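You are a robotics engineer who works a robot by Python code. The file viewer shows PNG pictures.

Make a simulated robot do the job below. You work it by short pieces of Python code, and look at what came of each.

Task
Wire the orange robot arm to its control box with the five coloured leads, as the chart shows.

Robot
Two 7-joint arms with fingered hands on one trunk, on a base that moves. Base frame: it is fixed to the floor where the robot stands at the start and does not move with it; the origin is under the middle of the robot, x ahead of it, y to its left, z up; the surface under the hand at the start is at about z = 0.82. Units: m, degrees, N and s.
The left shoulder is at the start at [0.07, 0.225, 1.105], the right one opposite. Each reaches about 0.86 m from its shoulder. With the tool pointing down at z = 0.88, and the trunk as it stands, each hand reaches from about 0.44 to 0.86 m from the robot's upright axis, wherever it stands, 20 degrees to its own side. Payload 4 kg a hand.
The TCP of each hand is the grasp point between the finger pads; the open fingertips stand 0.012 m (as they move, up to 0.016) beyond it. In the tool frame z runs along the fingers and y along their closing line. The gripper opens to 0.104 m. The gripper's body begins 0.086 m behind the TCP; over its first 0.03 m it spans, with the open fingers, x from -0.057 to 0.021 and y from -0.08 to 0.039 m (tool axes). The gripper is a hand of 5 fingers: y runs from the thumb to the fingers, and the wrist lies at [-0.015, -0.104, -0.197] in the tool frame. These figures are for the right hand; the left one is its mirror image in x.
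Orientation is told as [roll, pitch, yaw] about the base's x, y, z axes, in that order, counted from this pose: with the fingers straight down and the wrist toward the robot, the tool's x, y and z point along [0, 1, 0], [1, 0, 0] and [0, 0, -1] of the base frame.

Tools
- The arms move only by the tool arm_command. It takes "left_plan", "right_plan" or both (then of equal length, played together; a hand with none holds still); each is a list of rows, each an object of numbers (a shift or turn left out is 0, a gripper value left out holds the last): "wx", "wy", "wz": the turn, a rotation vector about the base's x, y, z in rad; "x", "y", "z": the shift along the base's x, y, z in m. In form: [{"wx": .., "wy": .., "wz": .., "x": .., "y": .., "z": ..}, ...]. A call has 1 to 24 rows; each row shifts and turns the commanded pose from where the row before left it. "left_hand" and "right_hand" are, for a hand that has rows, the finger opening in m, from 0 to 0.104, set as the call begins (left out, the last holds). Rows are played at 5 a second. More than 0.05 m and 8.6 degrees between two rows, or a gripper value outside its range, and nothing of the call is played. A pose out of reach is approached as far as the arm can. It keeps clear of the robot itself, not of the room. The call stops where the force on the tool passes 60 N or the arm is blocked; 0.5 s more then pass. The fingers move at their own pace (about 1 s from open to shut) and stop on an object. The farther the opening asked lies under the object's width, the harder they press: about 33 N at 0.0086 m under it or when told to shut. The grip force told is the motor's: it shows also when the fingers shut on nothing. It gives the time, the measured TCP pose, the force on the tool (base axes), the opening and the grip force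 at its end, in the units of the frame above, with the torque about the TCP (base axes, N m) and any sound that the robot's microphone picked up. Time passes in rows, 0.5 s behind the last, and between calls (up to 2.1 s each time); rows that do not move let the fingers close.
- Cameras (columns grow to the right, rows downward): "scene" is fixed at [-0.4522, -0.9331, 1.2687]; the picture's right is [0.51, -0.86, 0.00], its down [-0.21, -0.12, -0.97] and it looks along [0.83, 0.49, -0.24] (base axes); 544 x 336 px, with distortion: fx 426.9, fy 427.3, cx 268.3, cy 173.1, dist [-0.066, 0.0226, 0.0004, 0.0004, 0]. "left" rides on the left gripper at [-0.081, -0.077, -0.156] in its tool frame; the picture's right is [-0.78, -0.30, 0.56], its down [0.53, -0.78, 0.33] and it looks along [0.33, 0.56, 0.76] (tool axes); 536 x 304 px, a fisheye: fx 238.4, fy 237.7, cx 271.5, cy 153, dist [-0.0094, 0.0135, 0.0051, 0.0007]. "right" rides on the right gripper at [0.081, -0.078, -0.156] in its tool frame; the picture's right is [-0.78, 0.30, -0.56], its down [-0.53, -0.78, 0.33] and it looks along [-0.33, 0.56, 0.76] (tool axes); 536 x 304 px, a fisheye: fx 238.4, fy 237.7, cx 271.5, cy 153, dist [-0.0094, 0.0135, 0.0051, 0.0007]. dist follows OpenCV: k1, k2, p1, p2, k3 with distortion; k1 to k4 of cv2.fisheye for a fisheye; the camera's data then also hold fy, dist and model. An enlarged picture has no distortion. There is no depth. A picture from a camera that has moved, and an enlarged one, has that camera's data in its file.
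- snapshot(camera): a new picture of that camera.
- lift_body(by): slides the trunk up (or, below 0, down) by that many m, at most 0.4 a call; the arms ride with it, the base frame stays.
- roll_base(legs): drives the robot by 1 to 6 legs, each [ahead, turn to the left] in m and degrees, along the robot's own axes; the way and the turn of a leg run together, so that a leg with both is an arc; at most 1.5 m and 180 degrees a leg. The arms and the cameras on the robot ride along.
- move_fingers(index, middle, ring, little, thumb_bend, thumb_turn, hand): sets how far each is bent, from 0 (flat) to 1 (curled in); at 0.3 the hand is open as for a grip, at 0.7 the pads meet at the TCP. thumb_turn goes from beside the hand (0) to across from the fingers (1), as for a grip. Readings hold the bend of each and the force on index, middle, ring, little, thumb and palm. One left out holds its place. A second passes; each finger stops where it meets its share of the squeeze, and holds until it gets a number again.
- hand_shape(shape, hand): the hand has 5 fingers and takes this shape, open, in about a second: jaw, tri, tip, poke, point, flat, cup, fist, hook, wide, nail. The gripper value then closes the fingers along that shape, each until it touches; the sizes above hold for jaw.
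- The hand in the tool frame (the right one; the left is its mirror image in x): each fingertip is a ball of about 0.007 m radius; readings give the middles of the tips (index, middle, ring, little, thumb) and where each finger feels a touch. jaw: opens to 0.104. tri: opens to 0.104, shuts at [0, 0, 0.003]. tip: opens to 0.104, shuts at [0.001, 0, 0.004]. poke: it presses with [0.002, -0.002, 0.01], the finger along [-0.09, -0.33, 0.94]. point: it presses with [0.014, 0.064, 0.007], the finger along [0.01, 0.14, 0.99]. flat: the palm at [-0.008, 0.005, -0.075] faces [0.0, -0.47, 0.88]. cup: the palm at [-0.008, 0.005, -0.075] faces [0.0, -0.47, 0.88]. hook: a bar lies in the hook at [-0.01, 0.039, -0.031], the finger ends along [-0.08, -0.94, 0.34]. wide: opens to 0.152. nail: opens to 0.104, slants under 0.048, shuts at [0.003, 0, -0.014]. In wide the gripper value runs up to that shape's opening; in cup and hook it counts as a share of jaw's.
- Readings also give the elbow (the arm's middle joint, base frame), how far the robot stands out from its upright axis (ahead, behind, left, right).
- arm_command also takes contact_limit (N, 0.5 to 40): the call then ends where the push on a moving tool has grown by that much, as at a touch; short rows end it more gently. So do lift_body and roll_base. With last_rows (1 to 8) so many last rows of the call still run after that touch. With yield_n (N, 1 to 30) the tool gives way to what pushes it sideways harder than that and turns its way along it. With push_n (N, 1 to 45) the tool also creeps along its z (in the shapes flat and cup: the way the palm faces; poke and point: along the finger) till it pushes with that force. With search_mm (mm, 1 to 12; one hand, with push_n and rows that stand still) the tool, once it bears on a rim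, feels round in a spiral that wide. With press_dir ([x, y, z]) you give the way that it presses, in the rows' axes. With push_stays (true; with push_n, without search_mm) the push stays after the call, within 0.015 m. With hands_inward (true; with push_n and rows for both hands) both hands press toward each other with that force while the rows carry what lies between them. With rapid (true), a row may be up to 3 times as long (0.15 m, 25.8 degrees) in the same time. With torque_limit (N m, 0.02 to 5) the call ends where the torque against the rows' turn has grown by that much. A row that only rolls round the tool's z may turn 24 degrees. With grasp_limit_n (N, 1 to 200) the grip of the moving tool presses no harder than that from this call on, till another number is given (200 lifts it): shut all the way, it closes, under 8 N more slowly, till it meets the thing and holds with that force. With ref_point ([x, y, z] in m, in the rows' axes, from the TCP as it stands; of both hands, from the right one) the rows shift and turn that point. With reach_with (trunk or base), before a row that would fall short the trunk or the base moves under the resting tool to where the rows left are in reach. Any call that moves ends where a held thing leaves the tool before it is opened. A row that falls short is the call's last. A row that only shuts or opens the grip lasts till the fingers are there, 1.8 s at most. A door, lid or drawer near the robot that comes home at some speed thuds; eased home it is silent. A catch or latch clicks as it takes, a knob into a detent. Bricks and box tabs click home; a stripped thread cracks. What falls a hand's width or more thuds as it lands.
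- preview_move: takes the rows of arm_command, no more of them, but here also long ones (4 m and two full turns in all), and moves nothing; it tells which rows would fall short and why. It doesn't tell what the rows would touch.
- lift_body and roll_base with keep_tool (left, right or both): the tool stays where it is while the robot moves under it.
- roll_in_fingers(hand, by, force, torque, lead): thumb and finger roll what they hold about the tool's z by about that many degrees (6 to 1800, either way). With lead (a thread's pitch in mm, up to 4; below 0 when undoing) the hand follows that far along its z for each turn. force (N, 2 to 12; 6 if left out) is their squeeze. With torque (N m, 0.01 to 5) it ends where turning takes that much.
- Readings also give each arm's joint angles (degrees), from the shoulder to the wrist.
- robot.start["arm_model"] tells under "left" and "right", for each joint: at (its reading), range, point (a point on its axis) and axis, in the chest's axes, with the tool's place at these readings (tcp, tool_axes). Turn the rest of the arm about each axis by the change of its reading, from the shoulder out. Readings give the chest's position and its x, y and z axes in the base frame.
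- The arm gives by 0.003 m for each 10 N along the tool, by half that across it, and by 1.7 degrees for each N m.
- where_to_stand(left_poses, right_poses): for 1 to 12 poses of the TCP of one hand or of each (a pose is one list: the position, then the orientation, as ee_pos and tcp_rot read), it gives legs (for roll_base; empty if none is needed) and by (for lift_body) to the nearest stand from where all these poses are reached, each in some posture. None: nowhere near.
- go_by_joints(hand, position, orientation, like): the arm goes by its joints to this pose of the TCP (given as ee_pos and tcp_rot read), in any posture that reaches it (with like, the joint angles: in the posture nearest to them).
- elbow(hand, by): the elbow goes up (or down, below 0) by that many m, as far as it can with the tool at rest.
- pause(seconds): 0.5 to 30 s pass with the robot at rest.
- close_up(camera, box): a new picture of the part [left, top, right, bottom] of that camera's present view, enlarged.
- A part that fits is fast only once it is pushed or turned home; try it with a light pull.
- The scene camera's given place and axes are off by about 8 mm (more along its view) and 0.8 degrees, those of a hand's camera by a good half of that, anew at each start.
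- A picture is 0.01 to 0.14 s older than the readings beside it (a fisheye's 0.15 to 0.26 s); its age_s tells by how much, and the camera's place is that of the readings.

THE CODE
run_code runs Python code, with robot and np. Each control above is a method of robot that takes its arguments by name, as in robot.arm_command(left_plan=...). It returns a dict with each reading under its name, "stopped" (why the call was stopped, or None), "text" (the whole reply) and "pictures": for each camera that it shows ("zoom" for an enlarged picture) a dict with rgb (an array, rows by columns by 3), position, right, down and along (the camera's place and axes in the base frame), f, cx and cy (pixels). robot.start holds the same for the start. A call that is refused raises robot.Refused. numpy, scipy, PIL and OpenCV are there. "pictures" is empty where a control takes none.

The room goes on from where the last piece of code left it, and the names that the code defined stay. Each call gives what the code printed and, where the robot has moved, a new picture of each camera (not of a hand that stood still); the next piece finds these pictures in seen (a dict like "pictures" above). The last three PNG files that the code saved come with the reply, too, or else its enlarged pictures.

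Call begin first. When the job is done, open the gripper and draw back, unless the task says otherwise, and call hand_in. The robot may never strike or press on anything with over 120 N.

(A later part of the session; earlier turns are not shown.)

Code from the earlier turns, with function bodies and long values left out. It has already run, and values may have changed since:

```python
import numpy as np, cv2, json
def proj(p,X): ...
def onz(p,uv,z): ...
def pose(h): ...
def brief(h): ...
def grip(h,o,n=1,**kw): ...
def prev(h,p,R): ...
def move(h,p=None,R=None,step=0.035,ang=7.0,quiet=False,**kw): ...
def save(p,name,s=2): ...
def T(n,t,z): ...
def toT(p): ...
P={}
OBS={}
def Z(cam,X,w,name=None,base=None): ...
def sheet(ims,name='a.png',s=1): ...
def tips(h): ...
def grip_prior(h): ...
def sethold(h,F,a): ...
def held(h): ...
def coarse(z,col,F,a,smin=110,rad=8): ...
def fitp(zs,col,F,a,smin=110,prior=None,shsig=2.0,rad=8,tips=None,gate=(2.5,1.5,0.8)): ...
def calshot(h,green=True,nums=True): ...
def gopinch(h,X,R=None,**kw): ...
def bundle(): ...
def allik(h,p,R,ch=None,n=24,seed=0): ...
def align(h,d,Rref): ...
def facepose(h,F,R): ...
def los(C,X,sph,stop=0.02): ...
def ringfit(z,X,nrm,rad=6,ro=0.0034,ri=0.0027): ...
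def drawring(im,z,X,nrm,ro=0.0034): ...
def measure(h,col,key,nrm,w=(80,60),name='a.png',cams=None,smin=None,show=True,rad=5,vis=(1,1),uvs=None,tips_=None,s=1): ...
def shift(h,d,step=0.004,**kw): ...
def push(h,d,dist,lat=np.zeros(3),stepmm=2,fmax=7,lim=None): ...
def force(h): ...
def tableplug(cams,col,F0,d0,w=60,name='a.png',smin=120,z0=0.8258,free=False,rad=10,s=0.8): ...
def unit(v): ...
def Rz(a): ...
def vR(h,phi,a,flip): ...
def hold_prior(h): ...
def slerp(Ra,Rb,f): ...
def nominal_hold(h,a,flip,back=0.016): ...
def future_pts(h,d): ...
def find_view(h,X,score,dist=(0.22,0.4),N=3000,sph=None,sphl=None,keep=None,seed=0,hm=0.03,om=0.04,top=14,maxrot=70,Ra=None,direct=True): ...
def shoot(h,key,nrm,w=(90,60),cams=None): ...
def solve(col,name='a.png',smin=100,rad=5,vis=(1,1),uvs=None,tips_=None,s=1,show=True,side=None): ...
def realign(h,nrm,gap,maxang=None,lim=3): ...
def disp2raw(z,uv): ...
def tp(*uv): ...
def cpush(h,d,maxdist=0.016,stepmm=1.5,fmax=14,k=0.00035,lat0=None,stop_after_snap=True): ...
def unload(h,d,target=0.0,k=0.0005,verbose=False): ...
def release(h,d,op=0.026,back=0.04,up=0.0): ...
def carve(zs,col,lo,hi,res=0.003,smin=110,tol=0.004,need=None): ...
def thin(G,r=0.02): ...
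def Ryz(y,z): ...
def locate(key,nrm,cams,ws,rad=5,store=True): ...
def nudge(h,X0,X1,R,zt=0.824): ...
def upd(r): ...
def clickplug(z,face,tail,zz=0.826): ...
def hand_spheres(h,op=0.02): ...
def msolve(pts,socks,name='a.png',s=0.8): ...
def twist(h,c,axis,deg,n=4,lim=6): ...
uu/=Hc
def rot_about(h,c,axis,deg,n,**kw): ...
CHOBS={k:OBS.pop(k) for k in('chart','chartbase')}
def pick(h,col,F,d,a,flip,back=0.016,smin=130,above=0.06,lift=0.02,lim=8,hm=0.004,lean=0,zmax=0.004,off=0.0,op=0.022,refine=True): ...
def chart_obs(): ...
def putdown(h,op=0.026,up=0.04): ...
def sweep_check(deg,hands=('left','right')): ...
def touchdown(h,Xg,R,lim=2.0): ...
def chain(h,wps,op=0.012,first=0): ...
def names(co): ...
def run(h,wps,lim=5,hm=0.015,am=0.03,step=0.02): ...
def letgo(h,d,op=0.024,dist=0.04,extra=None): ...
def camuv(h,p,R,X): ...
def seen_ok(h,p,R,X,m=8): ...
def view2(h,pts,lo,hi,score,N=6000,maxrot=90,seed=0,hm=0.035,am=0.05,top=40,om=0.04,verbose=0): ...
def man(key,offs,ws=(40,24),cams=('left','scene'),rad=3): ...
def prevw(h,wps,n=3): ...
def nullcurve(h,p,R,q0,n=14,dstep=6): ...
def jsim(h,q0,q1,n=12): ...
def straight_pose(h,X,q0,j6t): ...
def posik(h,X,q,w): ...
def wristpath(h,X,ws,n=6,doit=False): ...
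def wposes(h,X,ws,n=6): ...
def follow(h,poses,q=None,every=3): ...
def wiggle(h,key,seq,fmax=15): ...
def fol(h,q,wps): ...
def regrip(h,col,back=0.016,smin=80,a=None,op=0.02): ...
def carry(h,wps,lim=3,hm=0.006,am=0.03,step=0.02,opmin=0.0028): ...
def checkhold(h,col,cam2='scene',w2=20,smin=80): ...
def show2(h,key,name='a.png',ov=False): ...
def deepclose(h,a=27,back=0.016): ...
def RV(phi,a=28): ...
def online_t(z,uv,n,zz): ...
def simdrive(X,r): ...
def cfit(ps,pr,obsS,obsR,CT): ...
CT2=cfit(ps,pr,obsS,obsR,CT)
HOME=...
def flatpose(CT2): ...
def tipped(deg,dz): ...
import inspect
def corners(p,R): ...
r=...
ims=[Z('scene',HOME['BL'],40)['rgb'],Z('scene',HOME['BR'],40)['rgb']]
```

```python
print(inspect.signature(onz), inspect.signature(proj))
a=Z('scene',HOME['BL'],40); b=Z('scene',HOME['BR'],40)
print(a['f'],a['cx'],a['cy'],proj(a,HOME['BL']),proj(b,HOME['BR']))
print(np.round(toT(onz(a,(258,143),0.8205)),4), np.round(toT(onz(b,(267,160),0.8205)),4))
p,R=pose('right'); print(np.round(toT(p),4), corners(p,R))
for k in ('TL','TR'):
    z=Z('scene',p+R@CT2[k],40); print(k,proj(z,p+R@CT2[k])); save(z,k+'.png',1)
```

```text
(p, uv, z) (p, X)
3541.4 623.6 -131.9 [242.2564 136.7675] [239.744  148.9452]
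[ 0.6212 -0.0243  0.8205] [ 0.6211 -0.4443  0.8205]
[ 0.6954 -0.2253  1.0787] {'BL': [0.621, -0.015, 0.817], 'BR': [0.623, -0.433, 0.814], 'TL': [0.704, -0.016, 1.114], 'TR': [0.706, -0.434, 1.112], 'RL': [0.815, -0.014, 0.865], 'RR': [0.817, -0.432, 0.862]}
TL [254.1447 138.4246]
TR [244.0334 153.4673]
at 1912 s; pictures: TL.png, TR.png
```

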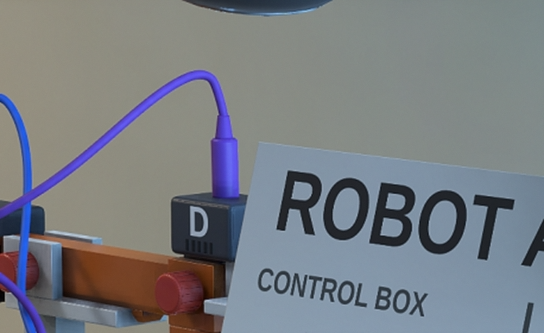

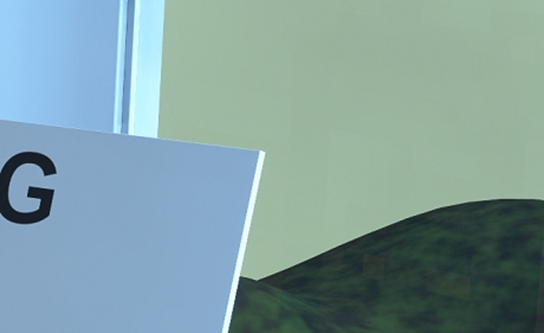

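```python
dT=T(0,0.006,0)-T(0,0,0)
def tp2(deg,dz):
    p,R=tipped(deg,dz); return p+dT,R
move('right',*tipped(14,-0.003),step=0.002,contact_limit=4,quiet=True)
move('right',*tp2(14,-0.003),step=0.002,contact_limit=4,quiet=True)
move('right',*tp2(14,-0.006),step=0.001,contact_limit=2,quiet=True)
for d in (12,10,8,6,4):
    r=move('right',*tp2(d,-0.006),step=0.003,ang=1.0,contact_limit=3,quiet=True)
    stp=r.get('stopped')
    r=robot.pause(seconds=0.5); upd(r); print(d,end=' '); brief('right')
    if stp: print(stp); break
ims=[Z('scene',HOME['BL'],40)['rgb'],Z('scene',(HOME['BR']+HOME['RR'])/2,40)['rgb']]
sheet(ims,'c.png',1)
```

```text
right at [ 0.6269 -0.3673  1.0822] [-0.2 15.9 -6.9] err 0.0033 0.3 F [-0.1, 0.4, -2.1] q [73.0, 62.7, -64.8, 93.2, 74.4, -80.9, 22.4]
12 right p [0.6384, -0.3626, 1.076] r [0.2, 18.3, -6.8] F [0.0, 0.7, 0.0] op 0.0001 gf 24.8 ff [16.6, 3.2, 2.4, 0.1, 21.4, 0.0] stop None
10 right p [0.6493, -0.3666, 1.0721] r [0.4, 19.8, -6.6] F [0.1, -0.1, -1.6] op 0.0001 gf 24.8 ff [16.3, 3.2, 2.5, 0.0, 21.2, 0.1] stop None
8 right p [0.6574, -0.3671, 1.0698] r [0.3, 22.2, -6.7] F [-0.2, 0.2, -2.6] op 0.0001 gf 25.3 ff [16.2, 3.2, 2.4, 0.1, 21.2, 0.0] stop None
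right at [ 0.6677 -0.3659  1.0642] [ 0.2 24.4 -7.3] err 0.0032 0.6 F [0.1, -0.5, -1.2] q [76.0, 50.3, -66.8, 74.8, 74.4, -87.1, 16.4]
6 right p [0.6675, -0.3659, 1.0643] r [0.1, 24.1, -7.3] F [0.4, -0.1, -1.2] op 0.0001 gf 25.0 ff [16.2, 3.3, 2.7, 0.0, 21.6, 0.0] stop None
4 right p [0.6738, -0.3711, 1.0632] r [1.0, 26.2, -6.6] F [-0.3, 0.7, -2.6] op 0.0001 gf 24.9 ff [16.9, 3.4, 2.1, 0.0, 21.4, 0.0] stop None
at 1924 s; pictures: scene, right, c.png
```

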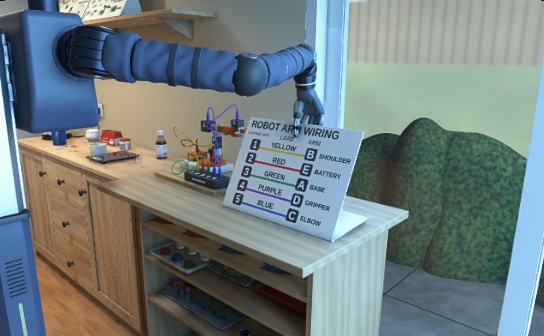

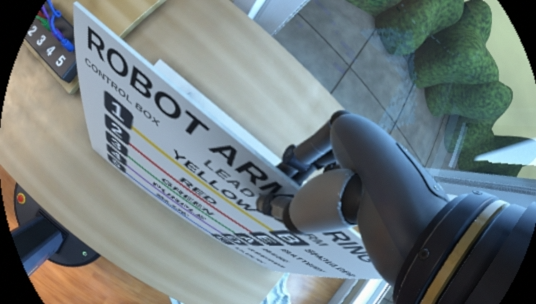

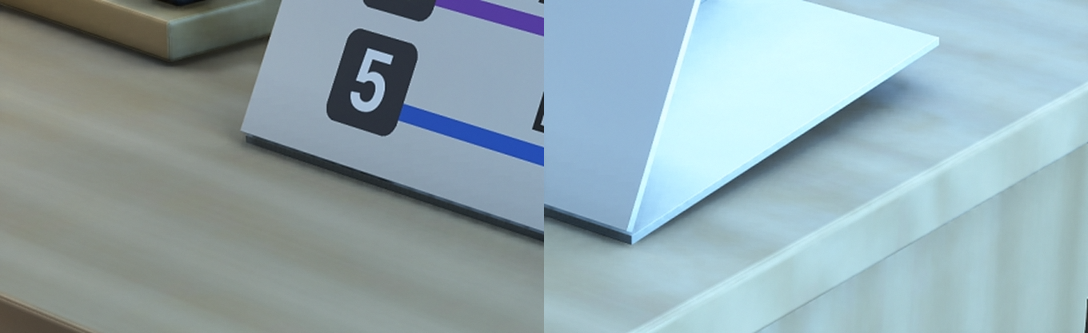

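```python
for d in (2,0,-1):
    r=move('right',*tp2(d,-0.007),step=0.003,ang=1.0,contact_limit=3,quiet=True)
    stp=r.get('stopped')
    r=robot.pause(seconds=0.5); upd(r); print(d,end=' '); brief('right')
    if stp: print(stp); break
ims=[Z('scene',HOME['BL'],40)['rgb'],Z('scene',(HOME['BR']+HOME['RR'])/2,40)['rgb']]
sheet(ims,'c.png',1)
```

```text
2 right p [0.6848, -0.3723, 1.0567] r [1.1, 28.5, -6.2] F [1.1, 0.9, -0.9] op 0.0001 gf 25.0 ff [16.6, 3.4, 2.6, 0.0, 21.8, 0.1] stop None
STOPPED stopped in row 3 (right hand): the force on the tool changed by as much as was asked; the commanded pose now lies on the row's line, as far along as the tool got
0 right p [0.6903, -0.3746, 1.0536] r [1.3, 29.5, -6.3] F [0.4, -1.0, 0.2] op 0.0001 gf 25.2 ff [16.9, 3.0, 2.2, 0.0, 22.2, 0.0] stop None
stopped in row 3 (right hand): the force on the tool changed by as much as was asked; the commanded pose now lies on the row's line, as far along as the tool got
at 1928 s; pictures: scene, right, c.png
```

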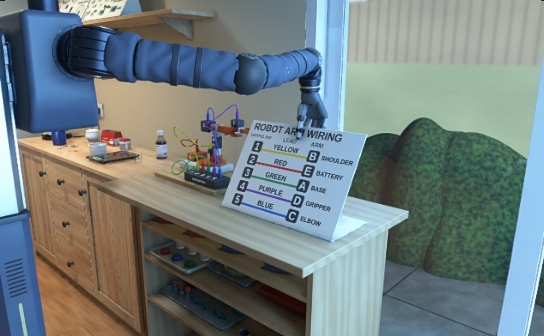

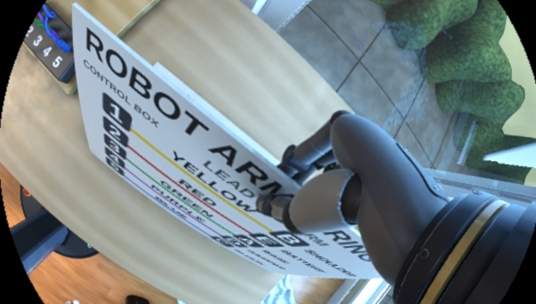

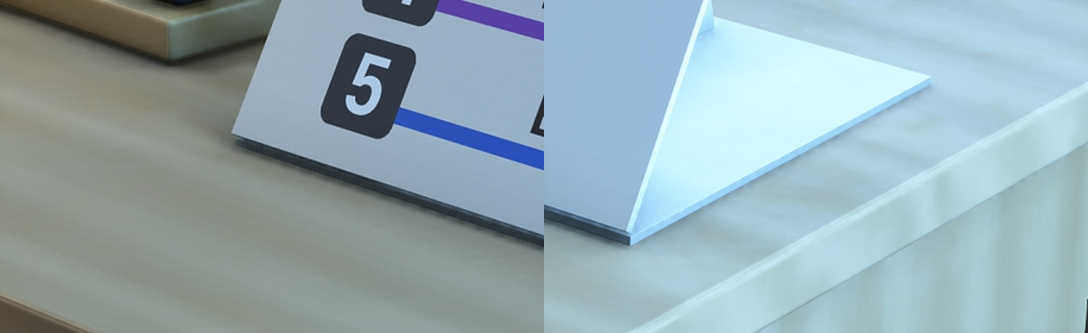

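```python
for o in (0.010,0.025,0.05):
    r=grip('right',o,n=3); brief('right'); print([l for l in r['text'].split('\n') if 'sound' in l.lower() or 'thud' in l.lower()])
print(np.round([toT(x) for x in tips('right')],3))
```

```text
right p [0.6885, -0.3752, 1.0536] r [1.2, 29.5, -6.3] F [0.3, -0.1, 0.9] op 0.0084 gf 0.2 ff [0.0, 0.1, 0.0, 0.0, 0.1, 0.0] stop None
[]
right p [0.6884, -0.3752, 1.0536] r [1.2, 29.5, -6.3] F [-0.2, -0.6, -0.1] op 0.022 gf 0.0 ff [0.1, 0.0, 0.0, 0.1, 0.0, 0.1] stop None
[]
right p [0.6885, -0.3752, 1.0536] r [1.2, 29.5, -6.3] F [0.3, 0.5, 0.3] op 0.0488 gf 0.1 ff [0.0, 0.0, 0.0, 0.0, 0.0, 0.0] stop None
[]
Traceback (most recent call last):
  File "code298", line 3, in <module>
    print(np.round([toT(x) for x in tips('right')],3))
                    ~~~^^^
  File "code10", line 4, in toT
    def toT(p): return RT.T@np.array(p,float)
                            ~~~~~~~~^^^^^^^^^
ValueError: could not convert string to float: 'o'
at 1932 s; pictures: scene, right
```

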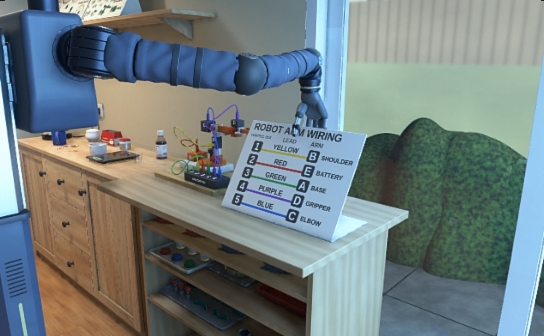

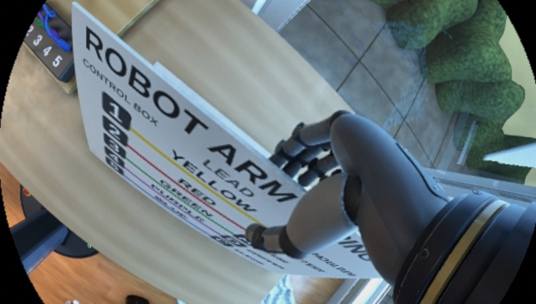

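```python
p,R=pose('right')
r=move('right',p+0.05*uu,R,step=0.006,contact_limit=2)
p,R=pose('right')
r=move('right',p+np.array([0,0,0.04]),R,step=0.01,contact_limit=3)
OBS.pop('heldchart',None); OBS.update(CHOBS)
brief('right'); print(np.round(toT(pose('right')[0]),3))
```

```text
right at [ 0.7141 -0.3776  1.097 ] [ 1.2 29.5 -6.3] err 0.0025 0.0 F [-0.2, 0.1, 0.9] q [84.0, 36.1, -67.2, 47.4, 73.9, -93.2, 3.5]
right at [ 0.715  -0.3782  1.1362] [ 1.2 29.5 -6.3] err 0.0013 0.0 F [-0.1, 0.0, 0.1] q [88.1, 34.8, -66.4, 45.2, 73.5, -97.1, 2.6]
right p [0.715, -0.3782, 1.1362] r [1.2, 29.5, -6.3] F [-0.1, 0.0, 0.1] op 0.0488 gf 0.1 ff [0.0, 0.0, 0.0, 0.0, 0.0, 0.1] stop None
[ 0.779 -0.219  1.136]
at 1937 s; pictures: scene, right
```

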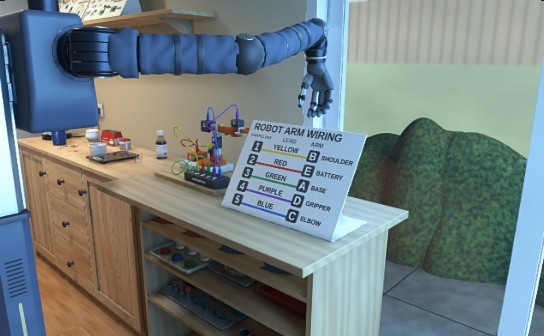

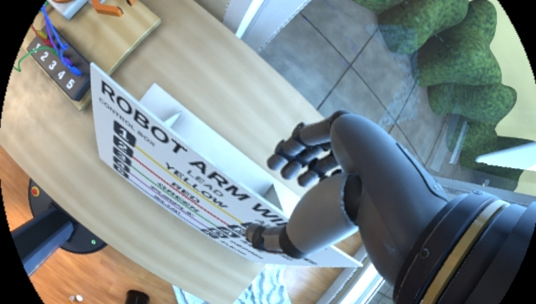

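```python
p,R=pose('right')
r=move('right',T(0.765,-0.22,1.19),R,step=0.015,contact_limit=4)
print(prev('right',T(0.60,-0.24,1.19),R) if 'prev' in globals() else '')
```

```text
right at [ 0.7004 -0.3777  1.1892] [ 1.3 29.5 -6.3] err 0.0015 0.1 F [0.2, 0.4, -0.8] q [92.3, 36.1, -64.9, 47.7, 73.6, -103.1, 3.8]
every row is in reach
right fingertips at the last pose, as now bent (base frame): [[0.562, -0.357, 1.172], [0.56, -0.374, 1.171], [0.56, -0.391, 1.174], [0.567, -0.408, 1.183], [0.506, -0.357, 1.204]]
at 1940 s; pictures: scene, right
```

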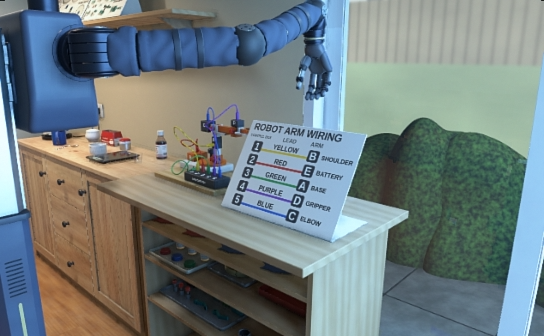

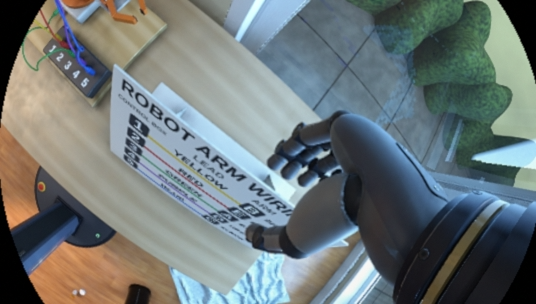

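```python
p,R=pose('right')
r=move('right',T(0.60,-0.24,1.19),R,step=0.025,contact_limit=6)
r=robot.snapshot(camera='scene')
a=r['pictures']['scene']['rgb'].astype(float); b=robot.start['pictures']['scene']['rgb'].astype(float)
save(((a+b)/2).astype(np.uint8)[100:260,160:420],'blend.png',4)
z=Z('scene',T(0.76,0.2,1.0),90); save(z,'wiring.png',2)
z=Z('scene',T(0.726,0.18,0.89),28); save(z,'box.png',2)
```

```text
right at [ 0.535  -0.362   1.1909] [ 1.3 29.5 -6.3] err 0.0013 0.0 F [-0.3, 0.2, 0.4] q [84.8, 66.2, -60.6, 96.3, 88.4, -107.4, 23.6]
at 1946 s; pictures: scene, right, blend.png, wiring.png, box.png
```

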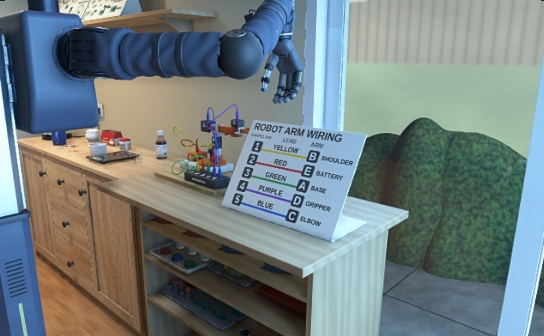

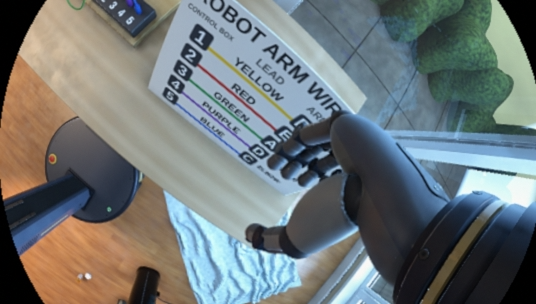

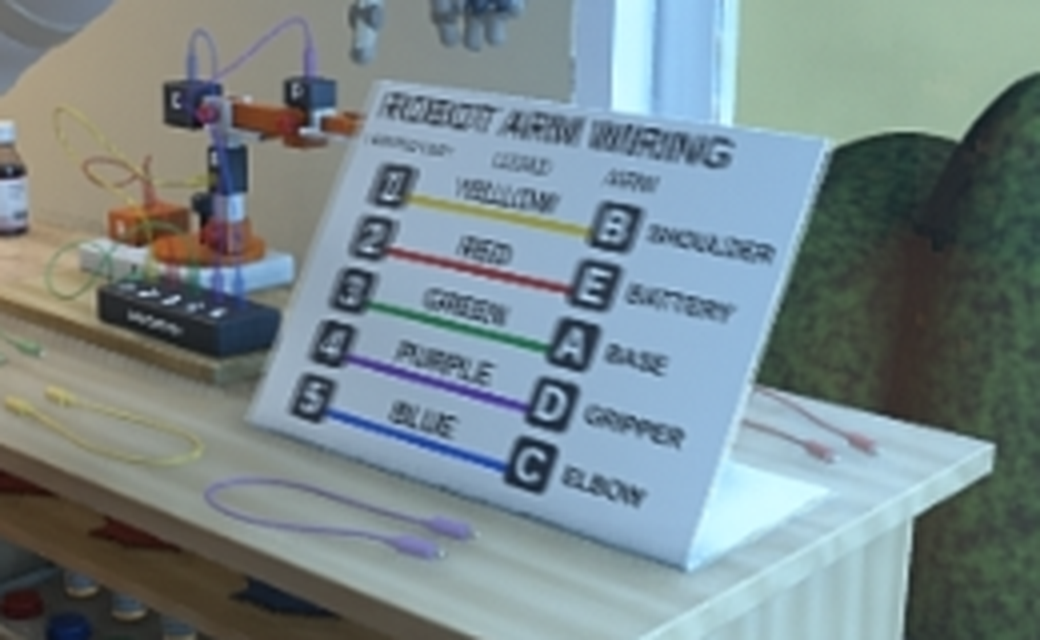

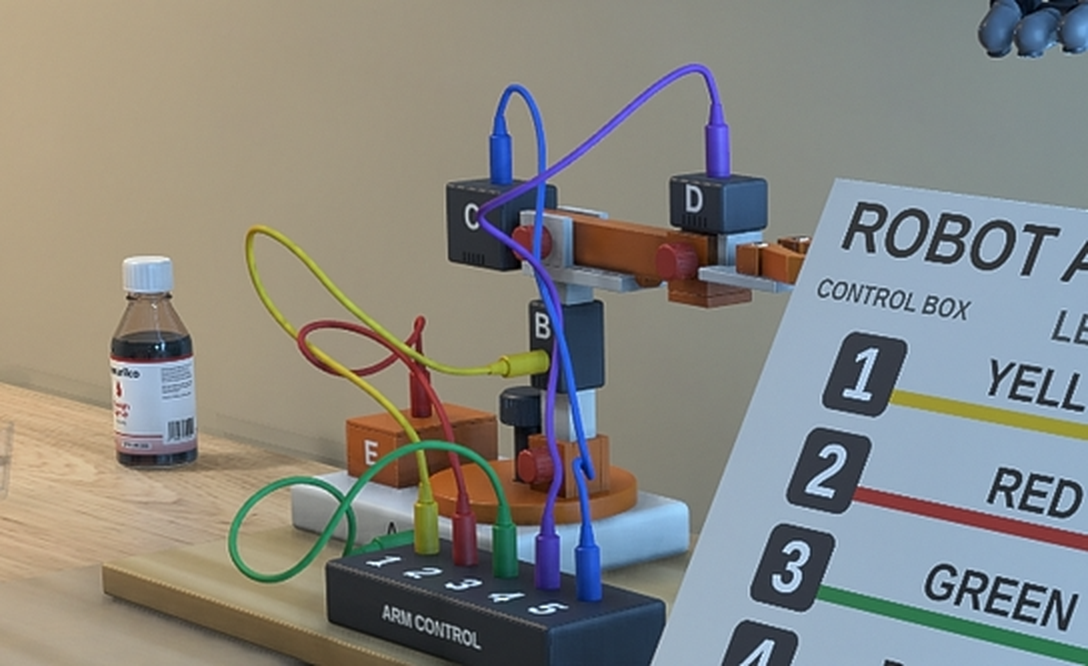

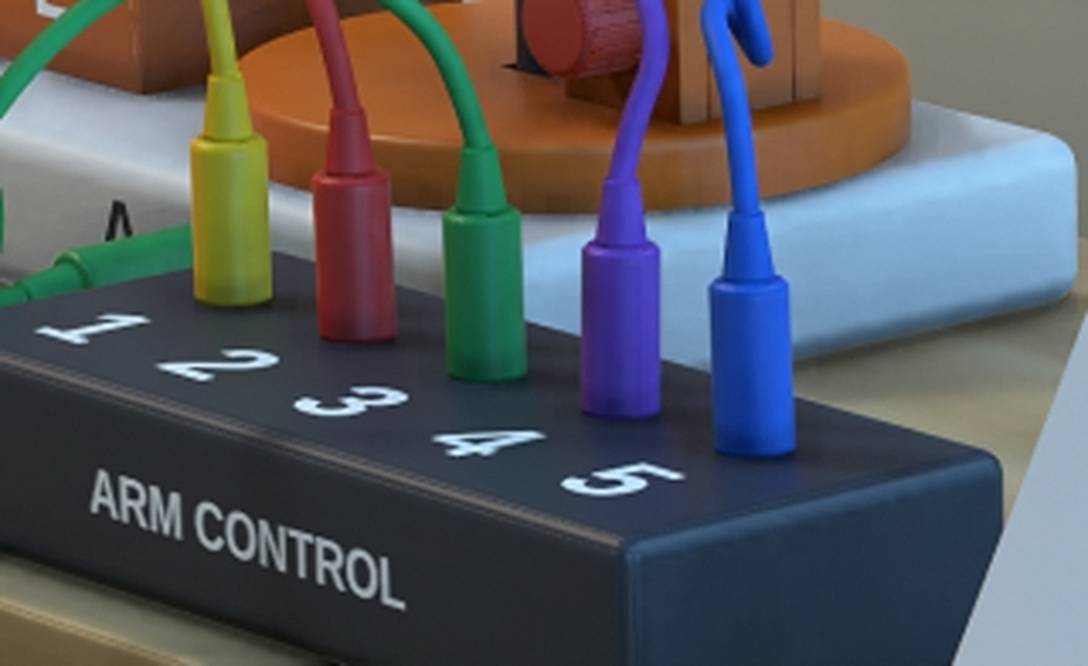

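```python
z0=Z('scene',T(0.726,0.18,0.89),28)['rgb'].astype(float)
r=robot.pause(seconds=30); upd(r); print(r['text'][:300])
z1=Z('scene',T(0.726,0.18,0.89),28)['rgb'].astype(float)
import cv2
for nm,(x0,x1,y0,y1) in dict(s1=(85,145,50,160),s2=(148,208,70,180),s3=(212,272,90,200),s4=(280,340,105,215),s5=(346,406,120,235)).items():
    a=z0[y0:y1,x0:x1].mean(2).astype(np.float32); b=z1[y0:y1,x0:x1].mean(2).astype(np.float32)
    print(nm,np.round(cv2.phaseCorrelate(a,b,cv2.createHanningWindow(a.shape[::-1],cv2.CV_32F))[0],2))
print(list(P.keys()))
ims=[Z('scene',P[k],16)['rgb'] for k in ('B','E')]; sheet(ims,'BE.png',1)
ims=[Z('scene',P[k],16)['rgb'] for k in ('C','D')]; sheet(ims,'CD.png',1)
save(robot.snapshot(camera='left')['pictures']['left'],'left.png',2)
```

```text
time: 1976.4
left_ee_pos: [0.5453, 0.5273, 1.0177]
left_tcp_rot: [-9.9, -10.1, 17.7]
left_wrist_force: [-0.8, -0.3, 0.8]
left_mean force: [0.03, 0.03, 0.0]
left_torque: [0.02, 0.0, -0.02]
left_opening: 0.0246
left_grip_force: 0.1
left_shape: nail
left_bend: [0.71, 0.93, 0.95, 0.96, 0.5, 1.0]
left_fi
s1 [ 0.09 -0.07]
s2 [0.02 0.09]
s3 [0.04 0.1 ]
s4 [-0.02 -0.05]
s5 [-0.07  0.04]
['s1', 's2', 's3', 's4', 's5', 'D', 'E', 'A', 'B', 'n1', 'n2', 'n3', 'n4', 'n5', 'lD', 'lB', 'boardFL', 'boardFR', 'boardBR', 'boxBL', 'boxBR', 'boxFL', 'boxFR', 'griptip', 'g1tip', 'g2tip', 'y1tip', 'y2tip', 'C']
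at 1976 s; pictures: scene, BE.png, CD.png, left.png
```

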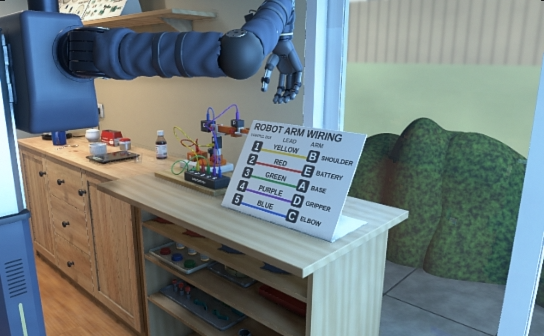

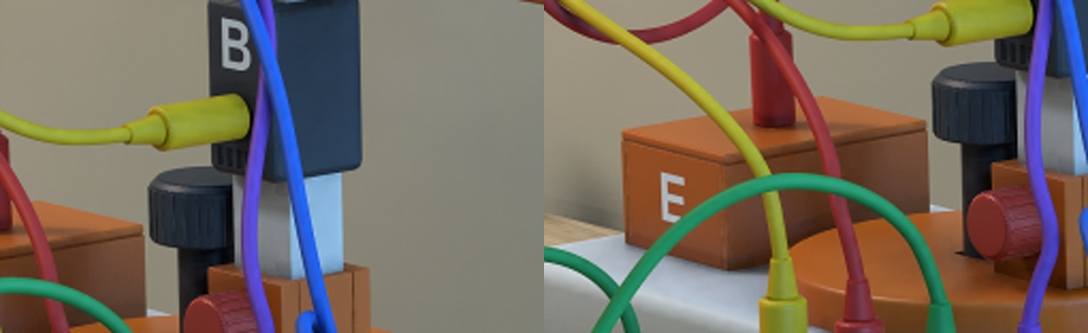

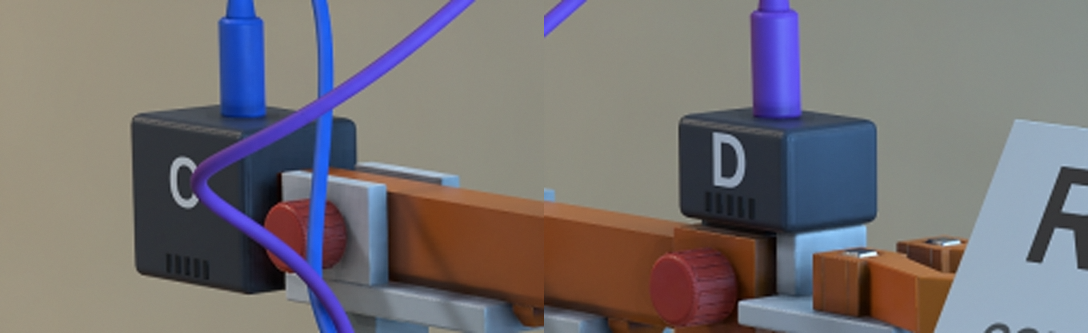

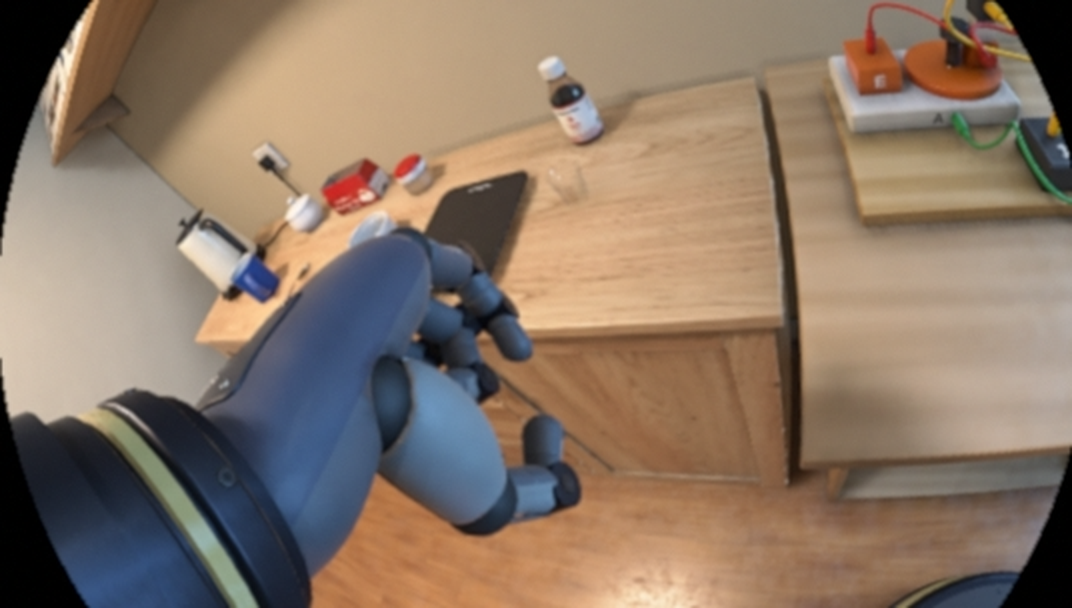

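```python
z=Z('left',P['A'],22); save(z,'A.png',2)
z=Z('scene',P['A']+ (T(-0.015,0,0)-T(0,0,0)),12); save(z,'A2.png',2)
```

```text
at 1976 s; pictures: A.png, A2.png
```

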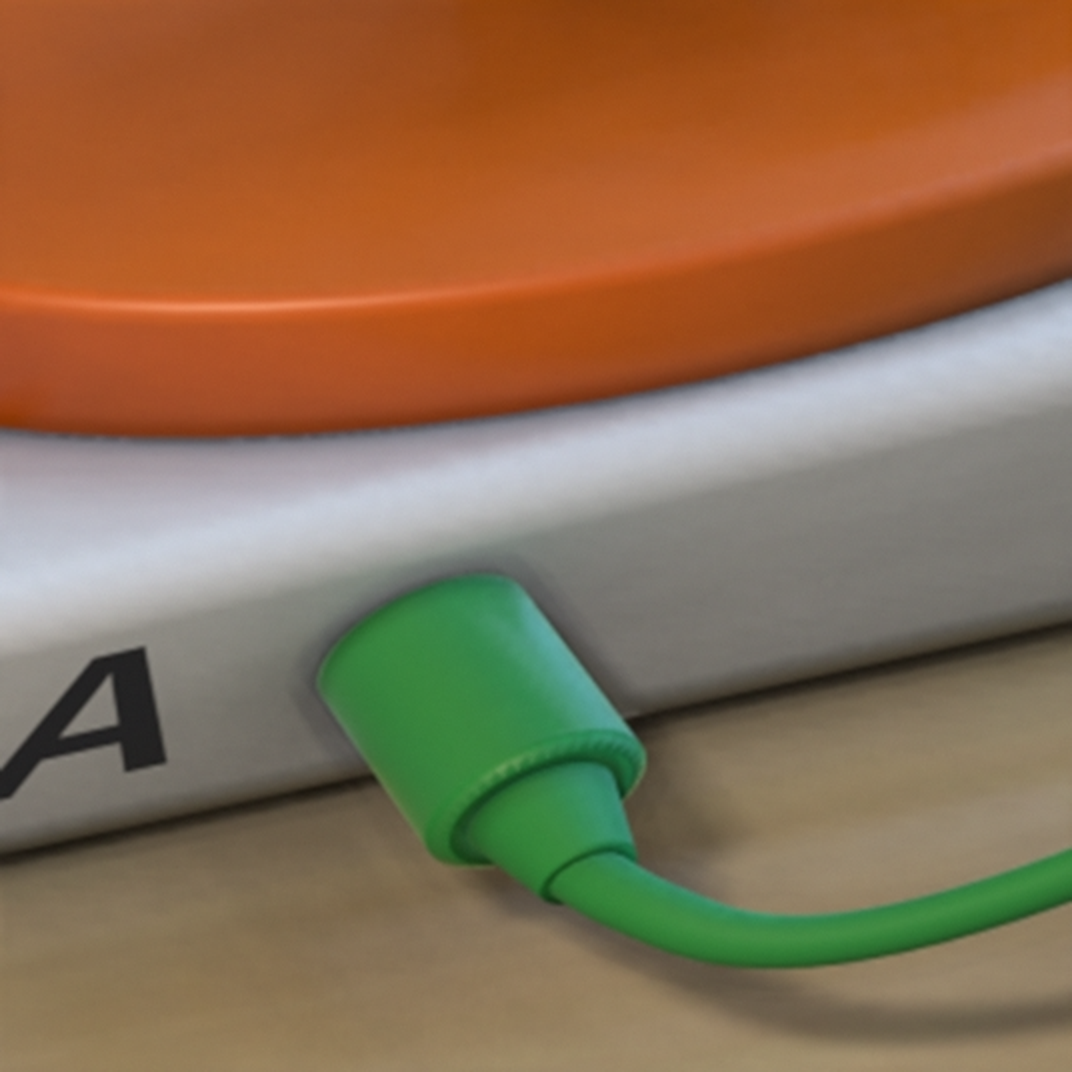

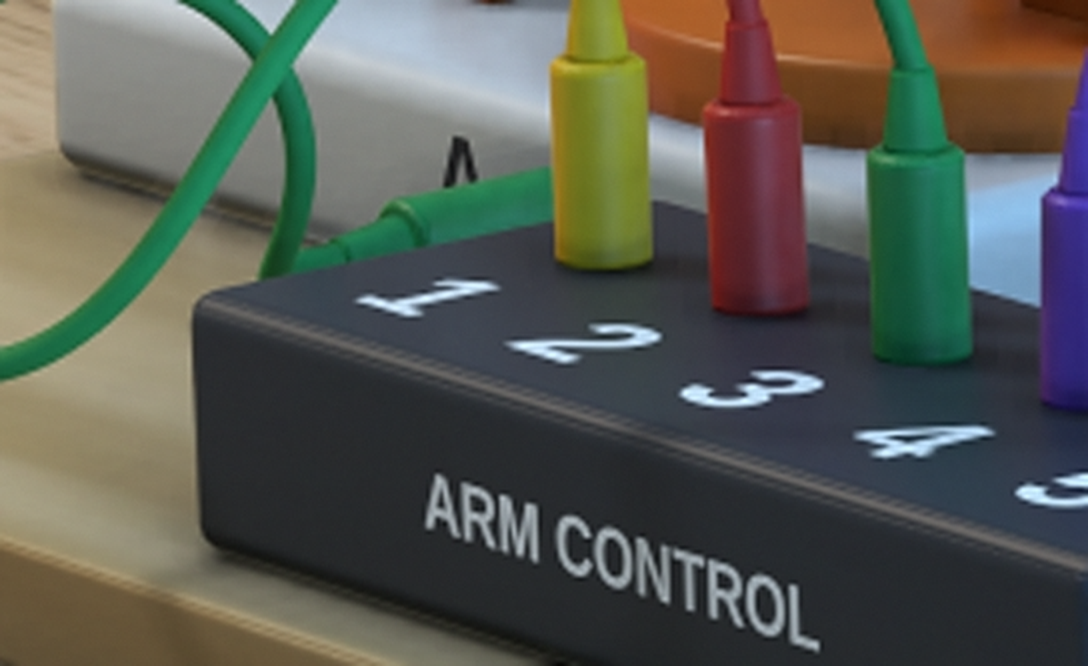

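```python
r=grip('left',0.09,n=4); brief('left')
r=grip('right',0.10,n=4); brief('right')
p,R=pose('right')
r=move('right',T(0.55,-0.25,1.20),R,step=0.02,contact_limit=6)
z=Z('scene',T(0.76,0.2,1.0),90); save(z,'wiring.png',2)
```

```text
left p [0.5469, 0.5265, 1.017] r [-9.9, -10.1, 17.7] F [0.2, 0.6, 0.3] op 0.0893 gf 0.1 ff [0.1, 0.1, 0.0, 0.0, 0.0, 0.0] stop None
right p [0.5353, -0.3623, 1.1905] r [1.3, 29.6, -6.4] F [0.3, -0.2, 0.0] op 0.0975 gf 0.1 ff [0.0, 0.0, 0.0, 0.1, 0.1, 0.1] stop None
right at [ 0.4862 -0.3587  1.1997] [ 1.4 29.6 -6.2] err 0.0024 0.2 F [0.2, -0.4, 0.5] q [84.0, 74.0, -58.0, 105.2, 93.1, -108.5, 25.7]
at 1983 s; pictures: scene, right, left, wiring.png
```

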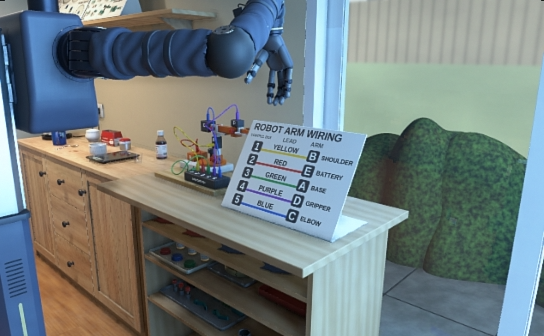

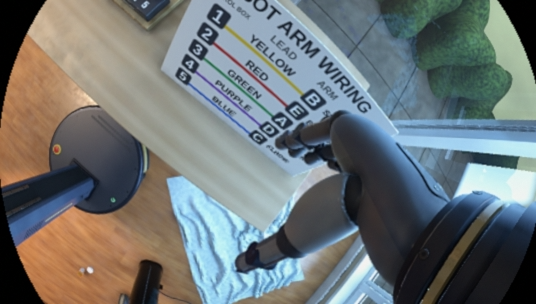

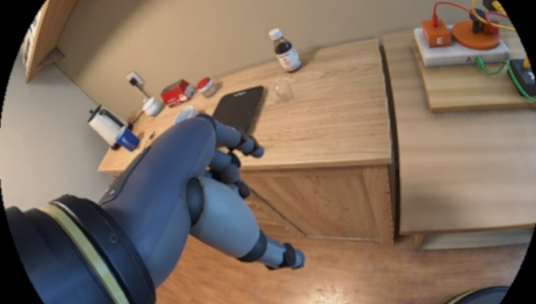

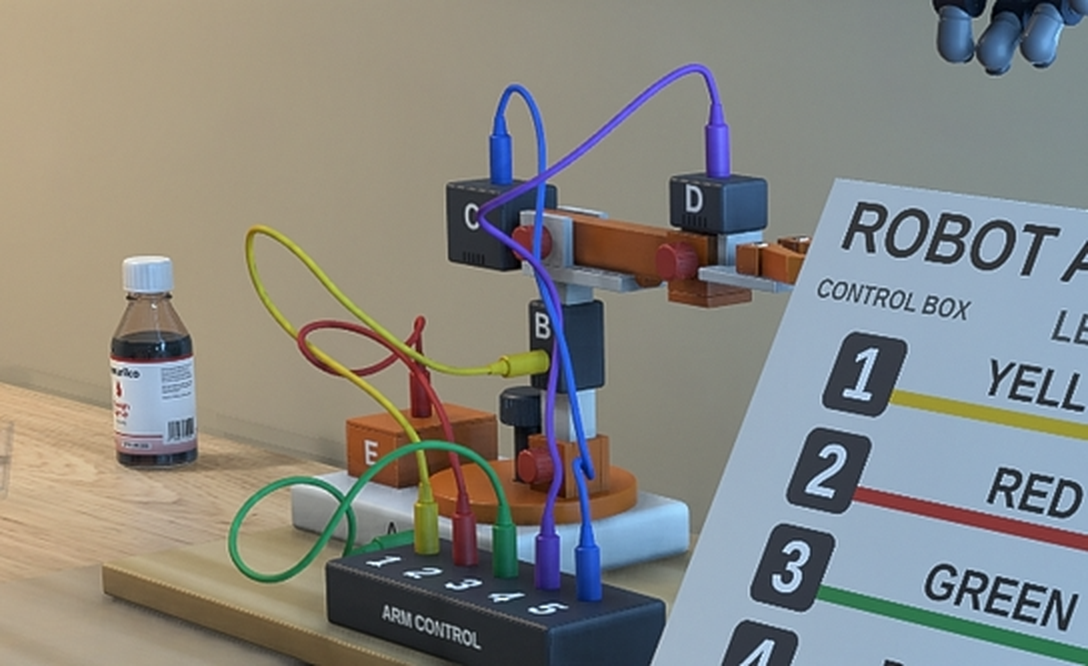

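Request:
hand_in()

```text
Handed in.
```

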